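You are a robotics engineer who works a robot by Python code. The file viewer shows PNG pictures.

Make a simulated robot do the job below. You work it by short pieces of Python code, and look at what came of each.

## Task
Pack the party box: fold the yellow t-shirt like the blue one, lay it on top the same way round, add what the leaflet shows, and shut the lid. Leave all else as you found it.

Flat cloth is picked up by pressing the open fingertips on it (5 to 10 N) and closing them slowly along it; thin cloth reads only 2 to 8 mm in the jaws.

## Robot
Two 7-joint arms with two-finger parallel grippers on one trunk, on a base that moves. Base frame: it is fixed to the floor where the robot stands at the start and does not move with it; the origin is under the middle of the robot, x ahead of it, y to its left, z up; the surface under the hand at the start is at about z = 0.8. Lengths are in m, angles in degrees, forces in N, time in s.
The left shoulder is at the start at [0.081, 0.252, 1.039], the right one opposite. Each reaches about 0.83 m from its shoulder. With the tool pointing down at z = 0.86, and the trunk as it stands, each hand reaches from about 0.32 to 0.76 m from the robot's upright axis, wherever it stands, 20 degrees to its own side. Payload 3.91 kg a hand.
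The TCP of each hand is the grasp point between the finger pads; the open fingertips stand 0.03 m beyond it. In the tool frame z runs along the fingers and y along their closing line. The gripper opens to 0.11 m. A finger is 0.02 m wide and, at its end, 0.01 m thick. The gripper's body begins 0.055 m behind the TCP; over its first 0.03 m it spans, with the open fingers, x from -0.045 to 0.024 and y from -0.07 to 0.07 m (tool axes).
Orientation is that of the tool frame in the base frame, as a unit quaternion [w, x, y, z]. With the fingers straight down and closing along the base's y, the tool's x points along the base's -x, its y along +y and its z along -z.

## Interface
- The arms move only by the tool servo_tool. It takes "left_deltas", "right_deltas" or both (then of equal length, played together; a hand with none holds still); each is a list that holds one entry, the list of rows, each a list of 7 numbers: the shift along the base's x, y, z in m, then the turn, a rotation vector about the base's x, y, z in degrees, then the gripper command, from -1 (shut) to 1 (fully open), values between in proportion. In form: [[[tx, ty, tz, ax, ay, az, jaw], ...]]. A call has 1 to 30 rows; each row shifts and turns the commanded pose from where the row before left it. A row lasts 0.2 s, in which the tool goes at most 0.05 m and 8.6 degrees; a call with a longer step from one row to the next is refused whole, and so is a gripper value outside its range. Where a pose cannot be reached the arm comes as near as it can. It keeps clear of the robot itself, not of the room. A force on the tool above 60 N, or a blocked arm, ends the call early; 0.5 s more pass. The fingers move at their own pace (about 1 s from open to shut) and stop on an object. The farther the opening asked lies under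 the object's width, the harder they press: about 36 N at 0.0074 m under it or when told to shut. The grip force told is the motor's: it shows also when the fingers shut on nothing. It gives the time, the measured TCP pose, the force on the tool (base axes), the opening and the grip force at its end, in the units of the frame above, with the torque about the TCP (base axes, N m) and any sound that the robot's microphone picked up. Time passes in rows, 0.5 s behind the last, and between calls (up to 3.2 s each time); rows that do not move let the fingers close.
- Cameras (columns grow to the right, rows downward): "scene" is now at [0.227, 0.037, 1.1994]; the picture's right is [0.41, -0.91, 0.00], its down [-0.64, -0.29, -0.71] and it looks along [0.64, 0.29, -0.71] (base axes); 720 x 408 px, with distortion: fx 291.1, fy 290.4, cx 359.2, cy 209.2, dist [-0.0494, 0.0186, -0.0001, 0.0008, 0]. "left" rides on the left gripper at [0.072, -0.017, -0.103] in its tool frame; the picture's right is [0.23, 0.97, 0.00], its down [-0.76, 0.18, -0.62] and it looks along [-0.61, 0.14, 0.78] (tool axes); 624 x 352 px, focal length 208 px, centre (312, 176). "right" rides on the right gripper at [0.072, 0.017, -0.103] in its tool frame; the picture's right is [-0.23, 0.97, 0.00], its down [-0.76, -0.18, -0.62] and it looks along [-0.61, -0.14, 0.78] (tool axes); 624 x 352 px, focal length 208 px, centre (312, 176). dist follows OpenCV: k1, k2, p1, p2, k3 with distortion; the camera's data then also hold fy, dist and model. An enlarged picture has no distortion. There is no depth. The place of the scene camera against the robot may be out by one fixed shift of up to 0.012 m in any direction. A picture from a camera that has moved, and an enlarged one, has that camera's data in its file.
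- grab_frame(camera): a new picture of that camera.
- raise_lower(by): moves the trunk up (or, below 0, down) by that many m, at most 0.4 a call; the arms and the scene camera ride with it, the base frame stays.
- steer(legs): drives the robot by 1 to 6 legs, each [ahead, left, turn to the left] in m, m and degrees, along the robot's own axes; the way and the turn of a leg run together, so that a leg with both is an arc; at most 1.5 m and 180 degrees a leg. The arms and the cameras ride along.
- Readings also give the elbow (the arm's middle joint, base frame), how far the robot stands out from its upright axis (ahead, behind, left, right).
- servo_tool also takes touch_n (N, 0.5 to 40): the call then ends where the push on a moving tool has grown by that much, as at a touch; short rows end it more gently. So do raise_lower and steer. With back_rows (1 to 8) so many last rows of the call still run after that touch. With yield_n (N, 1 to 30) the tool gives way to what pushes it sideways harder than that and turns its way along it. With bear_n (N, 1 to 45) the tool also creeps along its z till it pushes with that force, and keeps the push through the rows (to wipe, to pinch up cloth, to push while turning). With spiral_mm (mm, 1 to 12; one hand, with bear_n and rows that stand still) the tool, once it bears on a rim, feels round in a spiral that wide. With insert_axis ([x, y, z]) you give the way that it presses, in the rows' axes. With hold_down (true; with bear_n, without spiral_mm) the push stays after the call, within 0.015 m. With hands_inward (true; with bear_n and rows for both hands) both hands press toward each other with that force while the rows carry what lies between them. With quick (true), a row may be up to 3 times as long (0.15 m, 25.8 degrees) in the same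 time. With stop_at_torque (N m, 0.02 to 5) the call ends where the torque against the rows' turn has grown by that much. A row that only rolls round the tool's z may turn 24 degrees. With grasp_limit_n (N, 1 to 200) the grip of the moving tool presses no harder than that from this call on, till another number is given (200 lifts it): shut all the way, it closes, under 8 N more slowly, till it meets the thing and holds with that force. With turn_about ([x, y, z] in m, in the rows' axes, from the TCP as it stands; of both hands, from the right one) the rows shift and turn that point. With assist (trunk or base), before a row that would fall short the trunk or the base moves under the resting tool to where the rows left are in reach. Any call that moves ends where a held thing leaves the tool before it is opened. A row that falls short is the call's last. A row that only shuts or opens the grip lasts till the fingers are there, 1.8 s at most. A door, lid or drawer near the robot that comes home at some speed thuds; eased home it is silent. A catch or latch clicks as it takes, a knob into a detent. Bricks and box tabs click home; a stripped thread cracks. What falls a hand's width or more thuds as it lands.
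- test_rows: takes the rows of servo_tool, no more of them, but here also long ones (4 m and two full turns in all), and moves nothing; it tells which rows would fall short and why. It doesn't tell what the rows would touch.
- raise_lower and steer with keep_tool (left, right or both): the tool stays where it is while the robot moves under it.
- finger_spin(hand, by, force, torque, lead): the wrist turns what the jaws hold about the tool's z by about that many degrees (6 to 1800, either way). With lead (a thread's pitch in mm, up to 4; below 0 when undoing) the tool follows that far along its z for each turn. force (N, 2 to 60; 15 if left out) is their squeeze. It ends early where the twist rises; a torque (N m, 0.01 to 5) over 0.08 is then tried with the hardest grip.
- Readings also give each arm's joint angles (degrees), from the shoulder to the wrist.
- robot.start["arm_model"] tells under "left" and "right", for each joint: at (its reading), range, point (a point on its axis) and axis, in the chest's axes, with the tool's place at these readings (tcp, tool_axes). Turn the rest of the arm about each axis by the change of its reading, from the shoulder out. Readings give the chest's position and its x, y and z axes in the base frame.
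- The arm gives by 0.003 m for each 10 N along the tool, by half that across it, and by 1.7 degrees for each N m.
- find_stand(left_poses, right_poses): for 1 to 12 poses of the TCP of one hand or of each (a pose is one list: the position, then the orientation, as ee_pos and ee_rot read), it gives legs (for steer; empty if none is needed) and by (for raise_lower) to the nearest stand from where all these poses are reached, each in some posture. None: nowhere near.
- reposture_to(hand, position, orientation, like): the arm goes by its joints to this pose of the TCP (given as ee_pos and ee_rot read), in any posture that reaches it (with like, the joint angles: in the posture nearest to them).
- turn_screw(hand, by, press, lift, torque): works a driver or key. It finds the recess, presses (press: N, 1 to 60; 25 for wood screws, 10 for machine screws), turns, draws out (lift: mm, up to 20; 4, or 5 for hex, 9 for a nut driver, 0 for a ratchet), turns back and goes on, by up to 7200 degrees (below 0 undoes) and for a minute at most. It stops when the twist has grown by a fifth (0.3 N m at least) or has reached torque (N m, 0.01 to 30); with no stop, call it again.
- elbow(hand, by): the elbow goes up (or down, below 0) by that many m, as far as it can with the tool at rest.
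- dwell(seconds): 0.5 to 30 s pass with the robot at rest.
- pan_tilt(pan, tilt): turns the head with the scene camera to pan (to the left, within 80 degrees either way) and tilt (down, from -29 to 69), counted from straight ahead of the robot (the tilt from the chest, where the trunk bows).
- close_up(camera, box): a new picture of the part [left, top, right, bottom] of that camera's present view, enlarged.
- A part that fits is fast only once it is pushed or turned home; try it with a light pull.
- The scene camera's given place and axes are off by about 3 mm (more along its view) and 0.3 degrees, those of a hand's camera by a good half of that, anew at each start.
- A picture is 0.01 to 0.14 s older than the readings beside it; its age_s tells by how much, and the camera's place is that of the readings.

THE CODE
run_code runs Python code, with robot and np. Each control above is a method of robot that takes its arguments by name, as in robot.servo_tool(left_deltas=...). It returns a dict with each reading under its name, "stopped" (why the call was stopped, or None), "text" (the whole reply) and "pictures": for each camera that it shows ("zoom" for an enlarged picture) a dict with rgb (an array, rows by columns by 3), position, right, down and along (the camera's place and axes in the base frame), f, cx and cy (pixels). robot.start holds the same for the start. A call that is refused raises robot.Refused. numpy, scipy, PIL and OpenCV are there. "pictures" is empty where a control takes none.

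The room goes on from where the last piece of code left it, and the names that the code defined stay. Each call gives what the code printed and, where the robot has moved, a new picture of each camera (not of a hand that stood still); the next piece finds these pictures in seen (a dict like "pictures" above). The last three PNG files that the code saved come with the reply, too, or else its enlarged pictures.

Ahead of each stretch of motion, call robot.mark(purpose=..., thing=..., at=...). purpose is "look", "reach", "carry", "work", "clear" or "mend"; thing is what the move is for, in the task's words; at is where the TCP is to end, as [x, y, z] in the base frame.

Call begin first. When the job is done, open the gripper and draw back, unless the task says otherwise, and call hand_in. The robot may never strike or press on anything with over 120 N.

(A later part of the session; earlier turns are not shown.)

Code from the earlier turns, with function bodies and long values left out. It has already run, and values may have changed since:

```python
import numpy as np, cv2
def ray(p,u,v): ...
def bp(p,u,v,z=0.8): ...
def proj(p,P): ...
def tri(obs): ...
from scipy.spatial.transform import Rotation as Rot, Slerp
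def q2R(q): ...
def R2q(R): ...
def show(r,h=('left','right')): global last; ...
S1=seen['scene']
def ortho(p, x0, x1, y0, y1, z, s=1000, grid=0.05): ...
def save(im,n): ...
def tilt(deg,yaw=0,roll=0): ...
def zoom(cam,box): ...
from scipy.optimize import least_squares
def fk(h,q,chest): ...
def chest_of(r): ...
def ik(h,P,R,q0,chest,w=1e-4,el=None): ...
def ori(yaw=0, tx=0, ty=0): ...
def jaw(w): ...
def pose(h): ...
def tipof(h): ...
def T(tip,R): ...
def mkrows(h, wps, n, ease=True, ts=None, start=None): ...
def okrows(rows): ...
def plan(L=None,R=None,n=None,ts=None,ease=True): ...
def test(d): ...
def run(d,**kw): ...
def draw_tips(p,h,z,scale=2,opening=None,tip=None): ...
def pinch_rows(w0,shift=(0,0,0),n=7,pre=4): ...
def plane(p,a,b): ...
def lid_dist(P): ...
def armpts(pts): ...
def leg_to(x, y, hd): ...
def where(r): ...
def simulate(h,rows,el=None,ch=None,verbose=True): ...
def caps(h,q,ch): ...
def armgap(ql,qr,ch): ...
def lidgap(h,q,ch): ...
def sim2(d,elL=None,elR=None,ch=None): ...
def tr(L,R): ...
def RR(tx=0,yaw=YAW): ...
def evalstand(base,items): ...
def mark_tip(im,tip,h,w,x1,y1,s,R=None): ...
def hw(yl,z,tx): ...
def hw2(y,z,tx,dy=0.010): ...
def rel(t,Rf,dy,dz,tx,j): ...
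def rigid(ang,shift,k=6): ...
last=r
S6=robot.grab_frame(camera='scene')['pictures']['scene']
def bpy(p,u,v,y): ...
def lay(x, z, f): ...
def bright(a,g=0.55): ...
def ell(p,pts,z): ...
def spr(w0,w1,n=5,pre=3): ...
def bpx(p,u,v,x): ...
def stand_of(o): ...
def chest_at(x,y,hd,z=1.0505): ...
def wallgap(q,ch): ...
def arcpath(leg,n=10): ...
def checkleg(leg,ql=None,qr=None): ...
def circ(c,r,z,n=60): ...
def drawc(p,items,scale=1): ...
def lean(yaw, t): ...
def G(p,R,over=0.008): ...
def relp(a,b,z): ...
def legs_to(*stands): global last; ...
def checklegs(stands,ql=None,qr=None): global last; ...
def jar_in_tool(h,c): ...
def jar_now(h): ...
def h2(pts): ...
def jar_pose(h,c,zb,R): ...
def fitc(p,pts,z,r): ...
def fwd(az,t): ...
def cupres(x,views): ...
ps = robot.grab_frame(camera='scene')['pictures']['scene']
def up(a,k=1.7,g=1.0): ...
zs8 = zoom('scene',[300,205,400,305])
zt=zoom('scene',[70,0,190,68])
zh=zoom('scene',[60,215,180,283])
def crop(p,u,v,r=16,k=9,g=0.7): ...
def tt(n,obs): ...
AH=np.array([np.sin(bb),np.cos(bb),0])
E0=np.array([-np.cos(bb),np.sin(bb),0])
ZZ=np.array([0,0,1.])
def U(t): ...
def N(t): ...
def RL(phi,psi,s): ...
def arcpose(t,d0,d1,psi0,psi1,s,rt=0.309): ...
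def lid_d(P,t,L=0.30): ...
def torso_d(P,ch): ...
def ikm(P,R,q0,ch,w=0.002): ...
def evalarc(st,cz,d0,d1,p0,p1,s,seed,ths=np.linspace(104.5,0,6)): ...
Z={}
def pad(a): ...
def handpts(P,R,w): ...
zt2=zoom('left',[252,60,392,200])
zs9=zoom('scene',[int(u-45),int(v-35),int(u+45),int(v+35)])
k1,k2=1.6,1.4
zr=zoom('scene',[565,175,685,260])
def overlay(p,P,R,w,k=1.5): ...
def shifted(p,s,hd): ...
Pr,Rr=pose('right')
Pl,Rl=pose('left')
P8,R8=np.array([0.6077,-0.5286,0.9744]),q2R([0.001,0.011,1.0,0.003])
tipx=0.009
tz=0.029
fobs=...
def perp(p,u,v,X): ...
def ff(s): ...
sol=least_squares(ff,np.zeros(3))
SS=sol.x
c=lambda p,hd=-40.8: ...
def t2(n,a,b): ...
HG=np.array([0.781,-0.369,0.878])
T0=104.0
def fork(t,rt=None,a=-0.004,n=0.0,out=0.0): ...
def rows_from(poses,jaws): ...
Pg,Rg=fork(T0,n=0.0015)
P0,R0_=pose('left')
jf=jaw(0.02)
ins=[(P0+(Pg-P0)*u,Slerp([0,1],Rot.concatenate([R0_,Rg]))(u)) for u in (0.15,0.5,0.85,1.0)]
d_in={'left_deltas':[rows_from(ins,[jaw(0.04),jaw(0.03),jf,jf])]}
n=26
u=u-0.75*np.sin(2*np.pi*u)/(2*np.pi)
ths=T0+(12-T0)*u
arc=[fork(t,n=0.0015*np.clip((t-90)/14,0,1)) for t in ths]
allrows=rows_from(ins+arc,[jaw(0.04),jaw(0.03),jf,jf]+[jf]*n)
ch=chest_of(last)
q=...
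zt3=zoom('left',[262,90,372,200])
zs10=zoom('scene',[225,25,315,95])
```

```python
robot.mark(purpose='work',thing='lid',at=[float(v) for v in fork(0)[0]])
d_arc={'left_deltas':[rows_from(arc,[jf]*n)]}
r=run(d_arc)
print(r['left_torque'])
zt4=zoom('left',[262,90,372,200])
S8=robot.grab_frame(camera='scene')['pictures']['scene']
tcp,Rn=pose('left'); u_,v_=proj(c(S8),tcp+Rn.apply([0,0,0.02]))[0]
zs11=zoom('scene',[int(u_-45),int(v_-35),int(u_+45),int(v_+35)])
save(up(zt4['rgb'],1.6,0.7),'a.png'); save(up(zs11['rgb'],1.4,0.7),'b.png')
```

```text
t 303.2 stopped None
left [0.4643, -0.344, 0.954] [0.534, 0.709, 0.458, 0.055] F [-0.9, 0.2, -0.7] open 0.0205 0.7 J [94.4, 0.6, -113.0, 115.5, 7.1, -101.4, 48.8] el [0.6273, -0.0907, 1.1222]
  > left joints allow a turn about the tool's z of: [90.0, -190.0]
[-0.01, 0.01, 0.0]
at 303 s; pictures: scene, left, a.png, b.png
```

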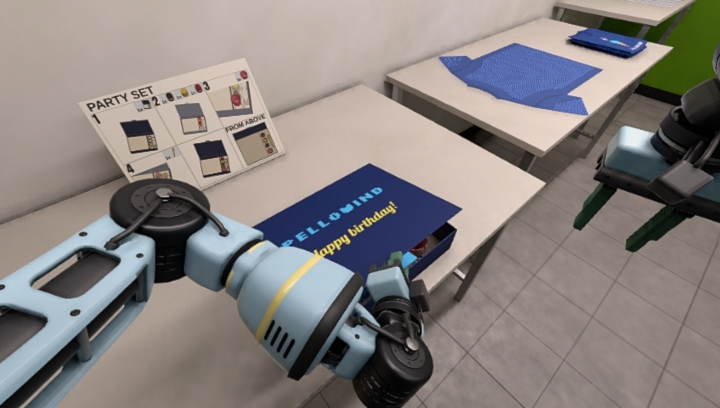

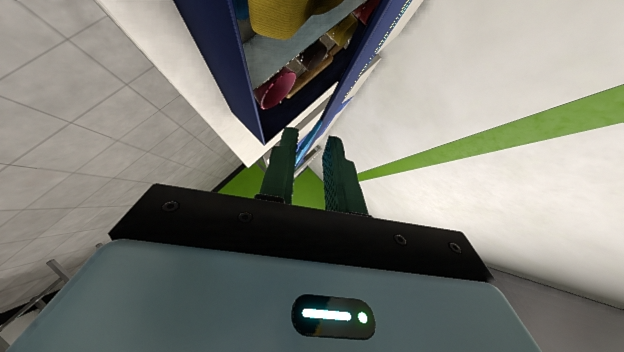

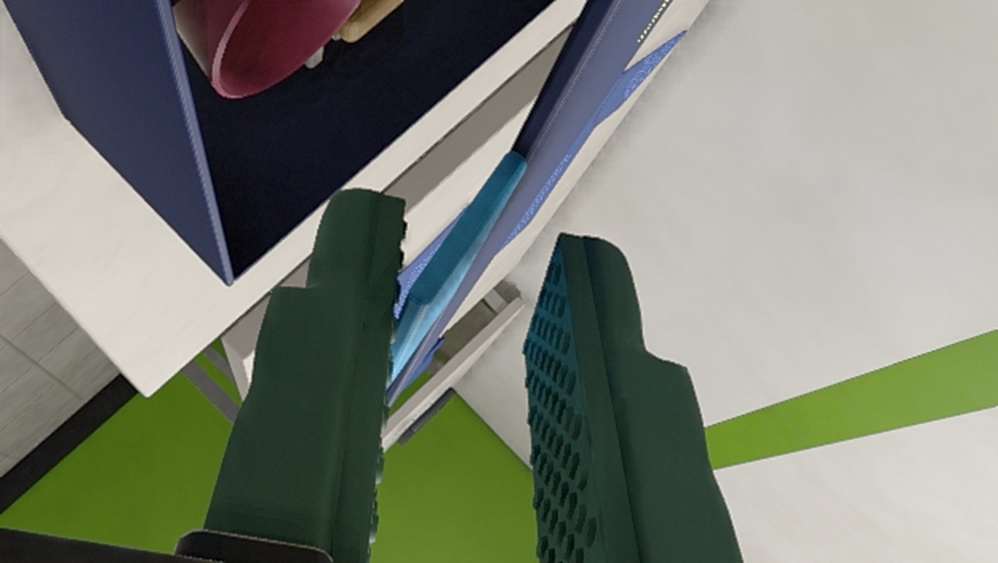

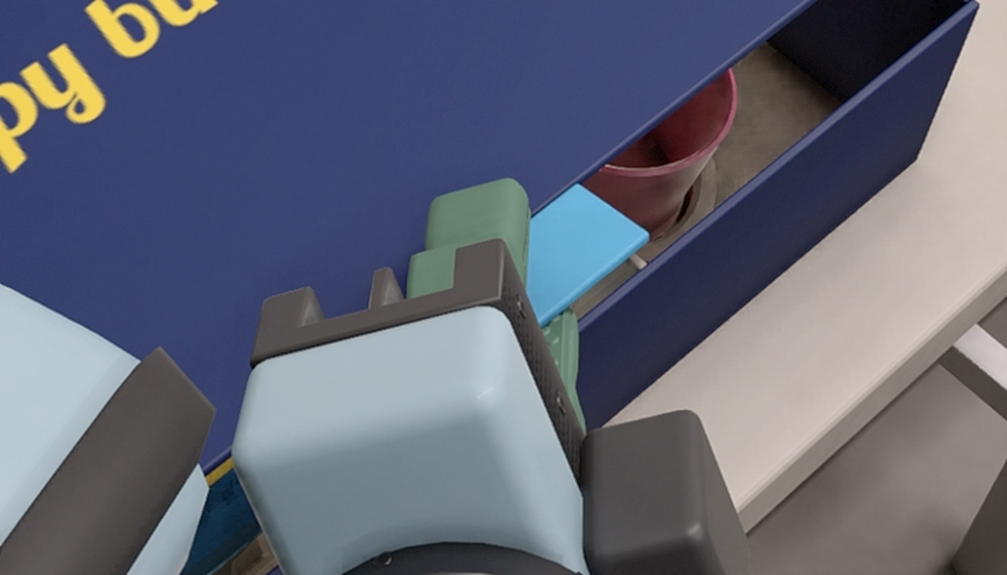

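```python
def onplane(p,u,v,a):
    o,dd=ray(p,u/1.6-0.5,v/1.6-0.5); t=(a-(o-HG)@AH)/(dd@AH); X=o+t*dd; w=X-HG
    return X.round(4),'r %.4f ang %.2f'%(np.hypot(w@E0,w@ZZ),np.degrees(np.arctan2(w@ZZ,w@E0)))
tcp,Rn=pose('left'); cor=tcp+Rn.apply([0.009,-0.01,0.029]); ac=(cor-HG)@AH; print('model corner',cor.round(4),ac)
print('tab base',onplane(zt4,516,155,0.029));print('tab end',onplane(zt4,418,300,0.029));print('finger corner',onplane(zt4,404,198,ac))
print('front rim far corner',onplane(zt4,228,284,-0.192))
print('tab far end (scene)',bp(c(zs11),649/1.4,236/1.4,0.945).round(4),'rim',bp(c(zs11),978/1.4,4/1.4,0.877).round(4))
# front rim line in the hand camera, at rim height
for z in (0.874,0.877,0.88): print(z,[bp(zt4,u/1.6,v/1.6,z).round(4) for u,v in ((152,0),(190,150),(228,284))])
```

```text
model corner [ 0.48   -0.358   0.9299] 0.005211805582961513
tab base (array([ 0.4853, -0.3343,  0.9387]), 'r 0.3025 ang 11.57')
tab end (array([ 0.4653, -0.3339,  0.9433]), 'r 0.3230 ang 11.66')
finger corner (array([ 0.4792, -0.358 ,  0.9295]), 'r 0.3063 ang 9.68')
front rim far corner (array([ 0.4765, -0.5552,  0.8767]), 'r 0.3008 ang -0.25')
tab far end (scene) [ 0.4645 -0.3929  0.945 ] rim [ 0.4775 -0.5575  0.877 ]
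0.874 [array([ 0.4804, -0.3878,  0.874 ]), array([ 0.479 , -0.4509,  0.874 ]), array([ 0.478 , -0.5683,  0.874 ])]
0.877 [array([ 0.4788, -0.3816,  0.877 ]), array([ 0.4775, -0.4423,  0.877 ]), array([ 0.4766, -0.5554,  0.877 ])]
0.88 [array([ 0.4772, -0.3753,  0.88  ]), array([ 0.476 , -0.4338,  0.88  ]), array([ 0.4751, -0.5425,  0.88  ])]
at 303 s; pictures: none, as the robot has not moved
```

```python
ths2=[10.3,8.6,6.9,5.3,3.8,2.5,1.5,0.8,0.3,-0.1]
ps2=[fork(t,rt=np.interp(t,[5,12],[0.310,0.307])) for t in ths2]
Pe,Re=ps2[-1]
ps2+=[(Pe-[0,0,0.002*i],Re) for i in range(1,8)]
d3={'left_deltas':[rows_from(ps2,[jf]*len(ps2))]}
if test(d3):
    r=run(d3,touch_n=4)
    print(r['left_torque'])
    zt5=zoom('left',[242,60,382,200])
    zs12=zoom('scene',[385,215,475,290])
    save(up(zt5['rgb'],1.6,0.6),'a.png'); save(up(zs12['rgb'],1.4,0.7),'b.png')
```

```text
17 rows: every row is in reach
t 307.6 stopped stopped in row 15 (left hand): the force on the tool changed by as much as was asked; the commanded pose now lies on the row's line, as far along as the tool got
left [0.4525, -0.3474, 0.8844] [0.564, 0.705, 0.422, 0.088] F [-0.7, 0.1, 1.5] open 0.0206 0.7 J [87.6, -4.7, -122.7, 104.5, -1.9, -100.9, 51.0] el [0.5959, -0.1016, 1.0851]
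  > left joints allow a turn about the tool's z of: [60.0, -180.0]
  > heard: click
  > stopped in row 15 (left hand): the force on the tool changed by as much as was asked; the commanded pose now lies on the row's line, as far along as the tool got
[0.02, -0.09, -0.04]
at 308 s; pictures: scene, left, a.png, b.png
```

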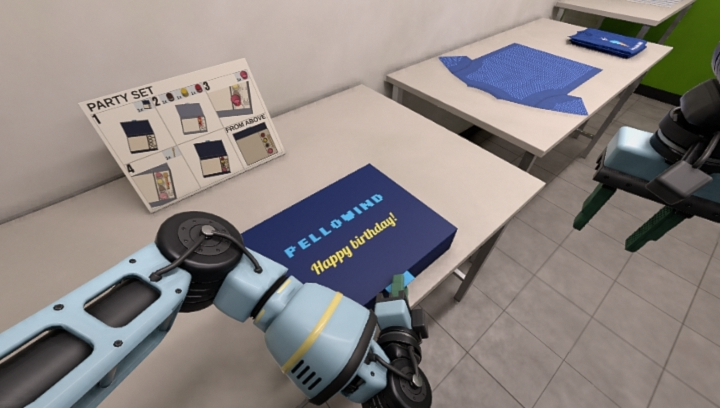

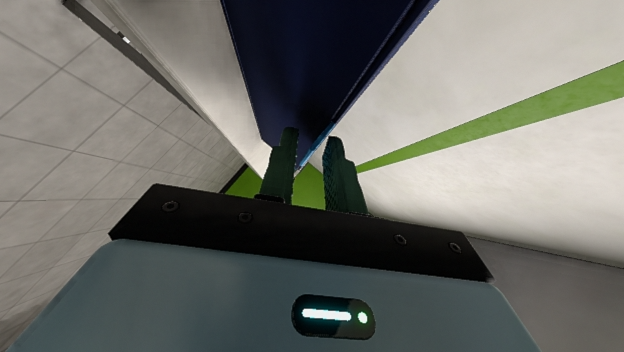

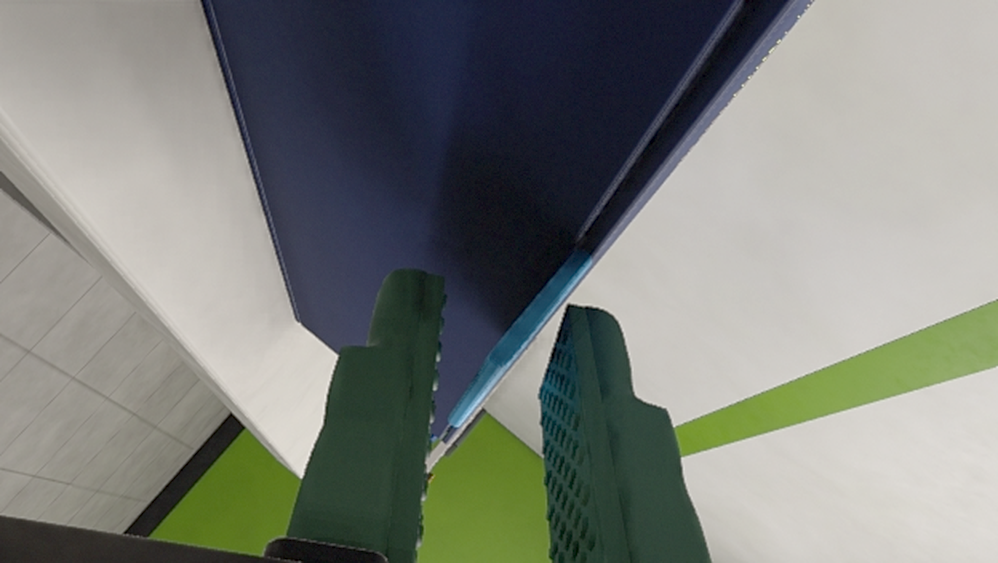

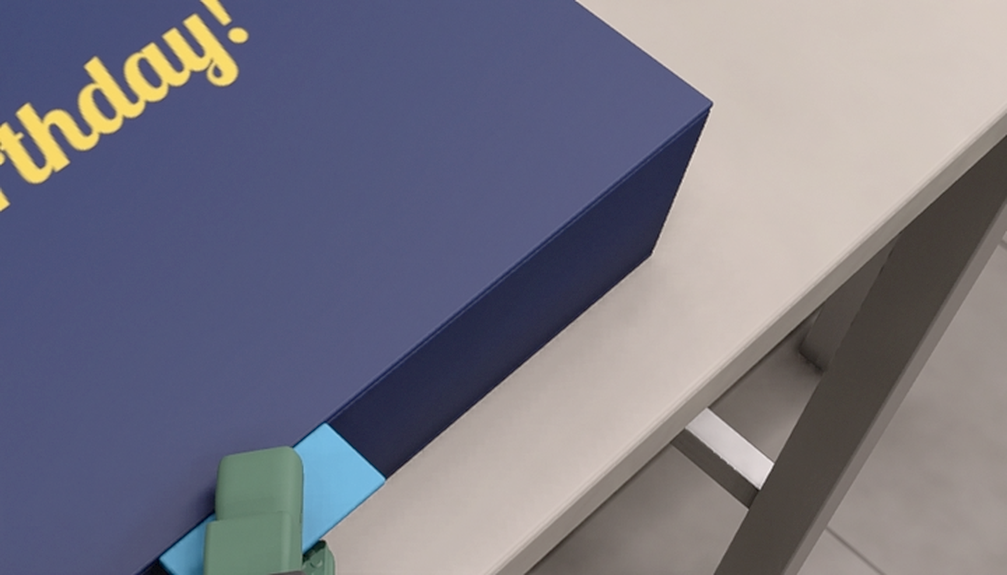

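```python
zt6=zoom('left',[385,0,450,50])
zs13=zoom('scene',[434,218,474,246])
print(zt6['position'])
save(up(zt6['rgb'],1.6,0.45),'a.png'); save(np.hstack([up(Z['sFR']['rgb'],1,0.55),up(zs13['rgb'],1,0.55)]),'b.png')
```

```text
[ 0.429  -0.2214  0.8812]
at 308 s; pictures: a.png, b.png
```

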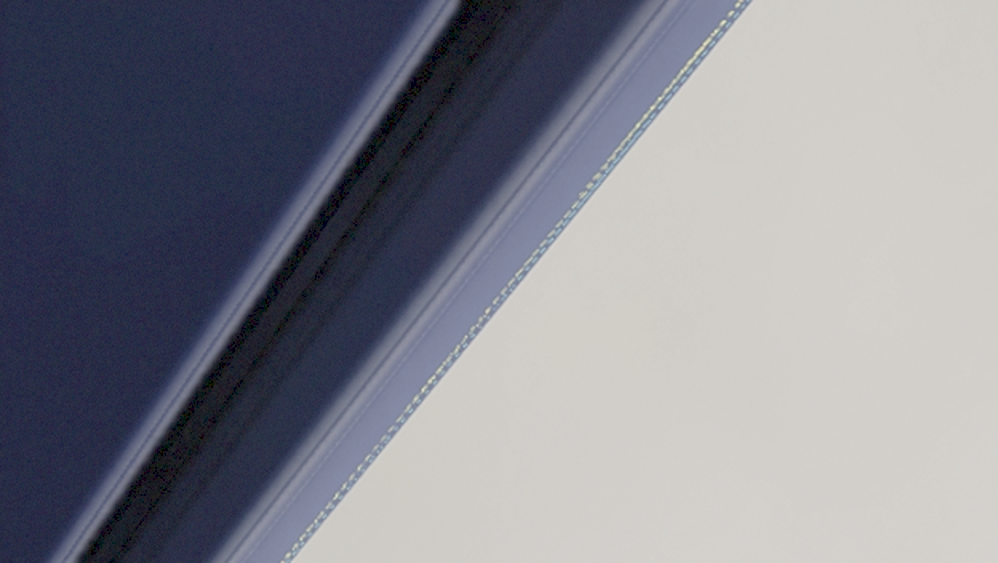

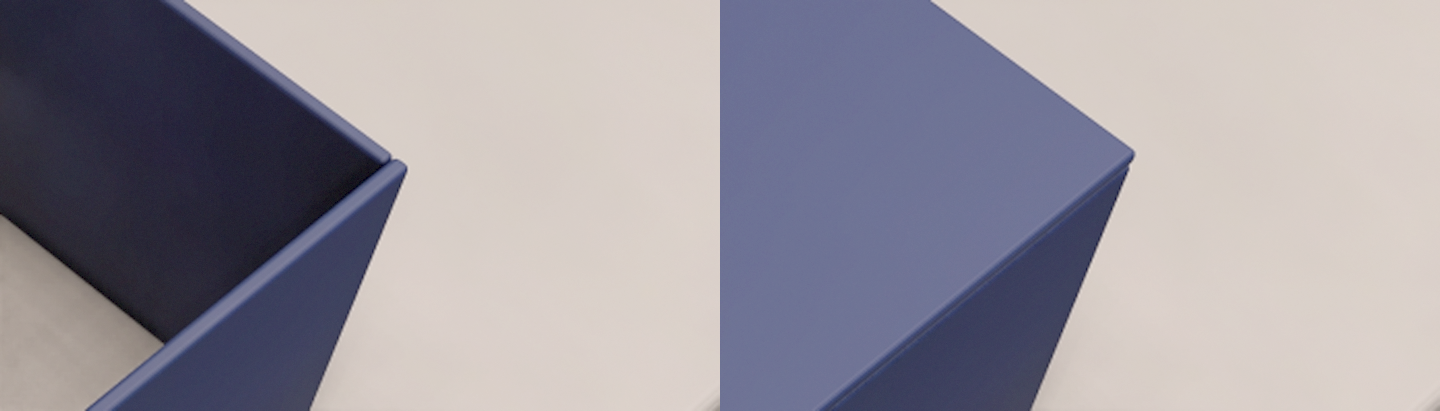

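```python
P0,R0_=pose('left'); back=-R0_.apply([0,0,1.])
Rf=RL(58,35,1)
W=[(P0+back*0.018+[0,0,0.001],R0_,jaw(0.034)),(P0+back*0.045+[-0.003,0,0.008],R0_,jaw(0.055)),(np.array([0.435,-0.305,0.99]),RL(42,41,1),0.6),(np.array([0.475,-0.30,1.09]),Rf,1.0)]
d4=plan(L=W,n=12)
ok=test(d4)
P,R=P0.copy(),R0_;q=np.array(last['left_joint angles']);ch=chest_of(last)
for x in d4['left_deltas'][0]:
    P=P+x[:3];R=Rot.from_rotvec(np.radians(x[3:6]))*R;q,e,_,pp=ik('left',P,R,q,ch);w=(x[6]+1)*0.055
    lo=P+R.apply([0.009,-w/2,0.029]);hi=P+R.apply([0.009,w/2,0.029])
    print(P.round(3),round(w,3),'lower',lo.round(3),'upper',hi.round(3),q.round(0),'R %.2f'%armgap(q,np.array(last['right_joint angles']),ch))
```

```text
12 rows: every row is in reach
[ 0.447 -0.341  0.888] 0.027 lower [ 0.464 -0.356  0.863] upper [ 0.477 -0.356  0.886] [  87.   -5. -123.  106.   -2. -102.   51.] R 0.25
[ 0.441 -0.333  0.893] 0.035 lower [ 0.455 -0.348  0.864] upper [ 0.472 -0.348  0.895] [  87.   -5. -123.  108.   -2. -105.   51.] R 0.24
[ 0.428 -0.321  0.901] 0.046 lower [ 0.439 -0.335  0.867] upper [ 0.462 -0.336  0.907] [  87.   -6. -123.  111.   -2. -108.   51.] R 0.23
[ 0.423 -0.313  0.916] 0.059 lower [ 0.43  -0.327  0.876] upper [ 0.461 -0.328  0.927] [  88.   -5. -121.  114.   -0. -110.   50.] R 0.22
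[ 0.426 -0.309  0.943] 0.07 lower [ 0.428 -0.322  0.898] upper [ 0.468 -0.323  0.956] [  89.   -3. -115.  119.    4. -111.   49.] R 0.20
[ 0.432 -0.306  0.977] 0.083 lower [ 0.426 -0.318  0.927] upper [ 0.48  -0.319  0.991] [  91.   -0. -108.  124.   10. -112.   48.] R 0.18
[ 0.44  -0.304  1.008] 0.092 lower [ 0.427 -0.315  0.955] upper [ 0.491 -0.317  1.021] [  92.    2. -101.  127.   16. -112.   47.] R 0.17
[ 0.449 -0.302  1.035] 0.098 lower [ 0.43  -0.312  0.981] upper [ 0.504 -0.314  1.045] [  93.    4.  -94.  129.   23. -112.   45.] R 0.18
[ 0.458 -0.301  1.056] 0.102 lower [ 0.434 -0.311  1.002] upper [ 0.516 -0.312  1.065] [  94.    6.  -88.  130.   28. -112.   44.] R 0.18
[ 0.465 -0.3    1.072] 0.106 lower [ 0.438 -0.31   1.018] upper [ 0.525 -0.311  1.078] [  94.    8.  -83.  130.   33. -112.   43.] R 0.19
[ 0.471 -0.3    1.082] 0.106 lower [ 0.442 -0.309  1.029] upper [ 0.531 -0.311  1.087] [  95.    8.  -81.  130.   36. -112.   42.] R 0.19
[ 0.475 -0.3    1.09 ] 0.11 lower [ 0.444 -0.309  1.036] upper [ 0.537 -0.31   1.095] [  95.    9.  -78.  129.   38. -112.   42.] R 0.19
at 308 s; pictures: scene
```

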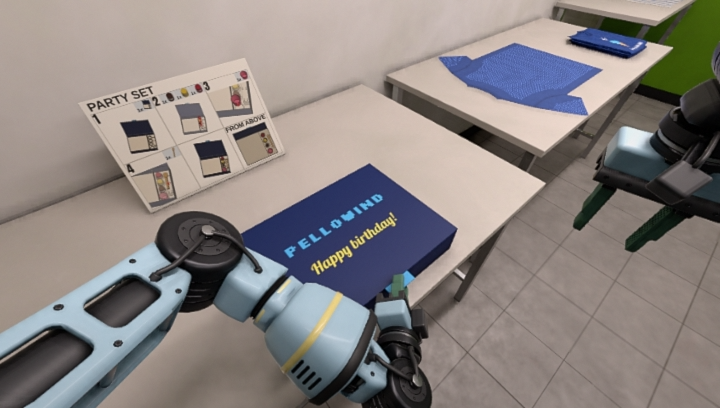

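```python
robot.mark(purpose='clear',thing='lid',at=[0.475,-0.30,1.09])
r=run(d4)
S9=robot.grab_frame(camera='scene')['pictures']['scene']
pr=robot.grab_frame(camera='right')['pictures']['right']
zf=zoom('scene',[434,218,474,246])
zr2=zoom('right',[400,0,624,130])
save(up(zr2['rgb'],1.6,0.7),'a.png'); save(np.hstack([up(zs13['rgb'],1,0.55),up(zf['rgb'],1,0.55)]),'b.png')
```

```text
t 310.5 stopped None
left [0.475, -0.2982, 1.0894] [0.391, 0.713, 0.582, -0.024] F [0.2, 1.0, 0.3] open 0.1094 0.1 J [104.8, 10.5, -85.7, 129.9, 44.4, -104.7, 50.4] el [0.6706, -0.0542, 1.1938]
  > left joints allow a turn about the tool's z of: [250.0, -130.0]
at 310 s; pictures: scene, left, a.png, b.png
```

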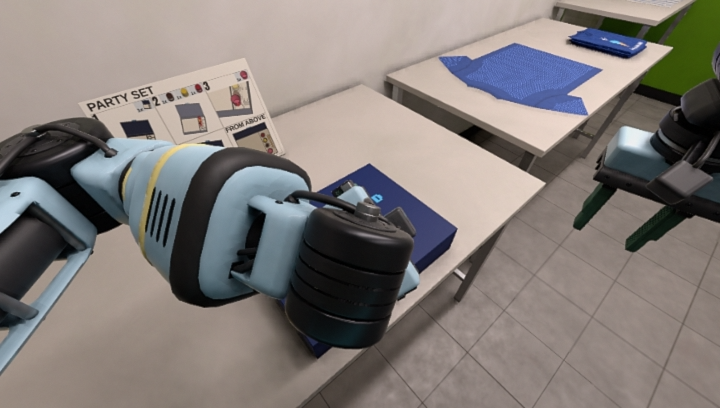

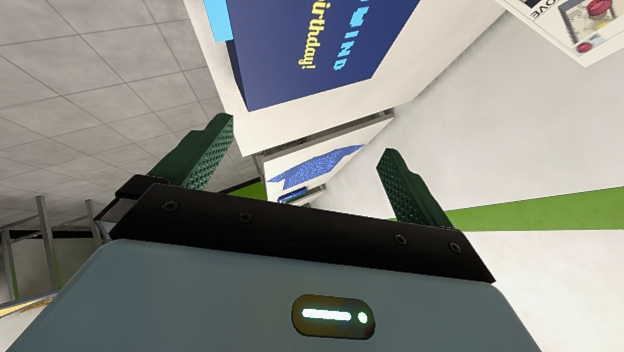

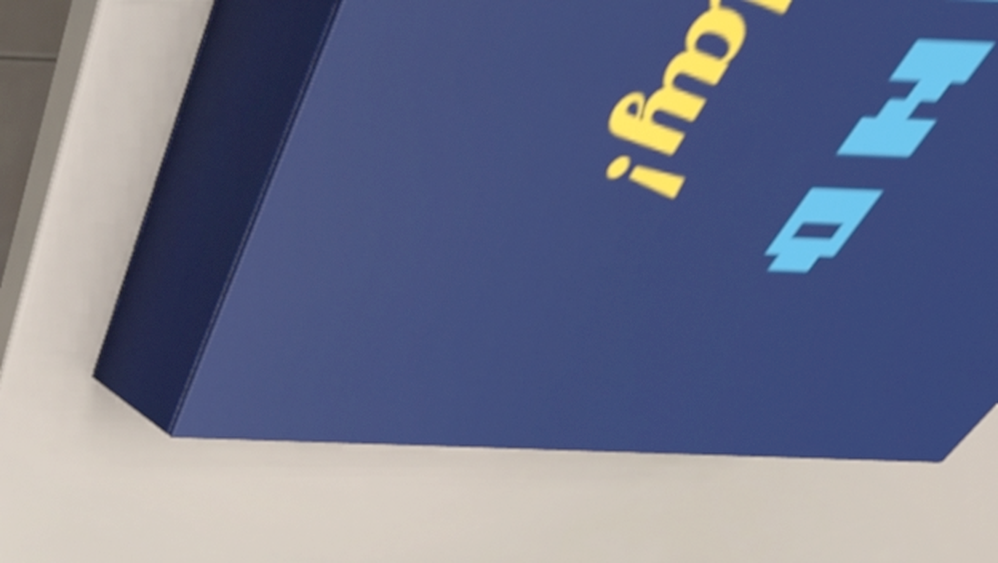

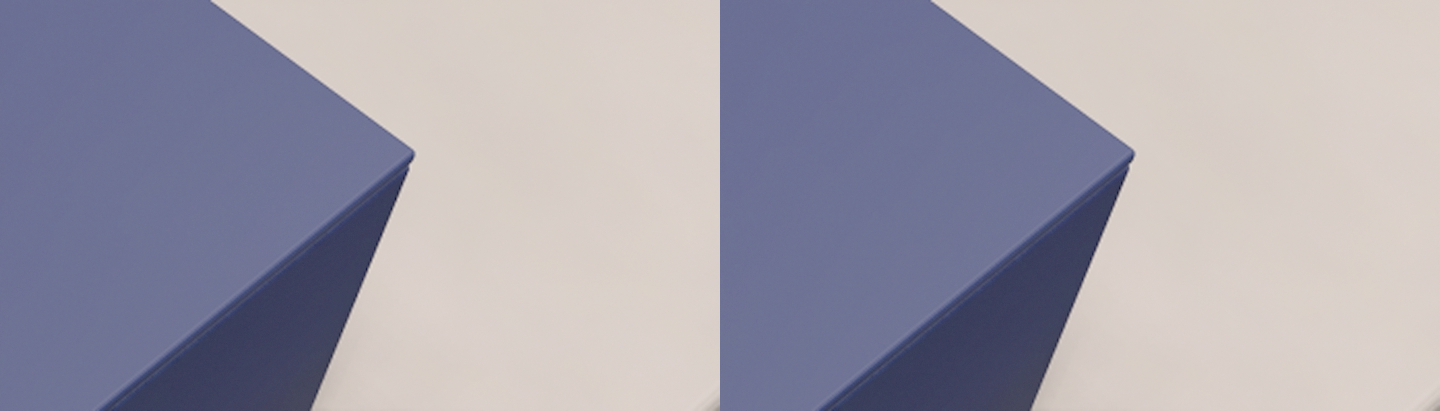

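Request:
hand_in()

```text
Handed in.
```

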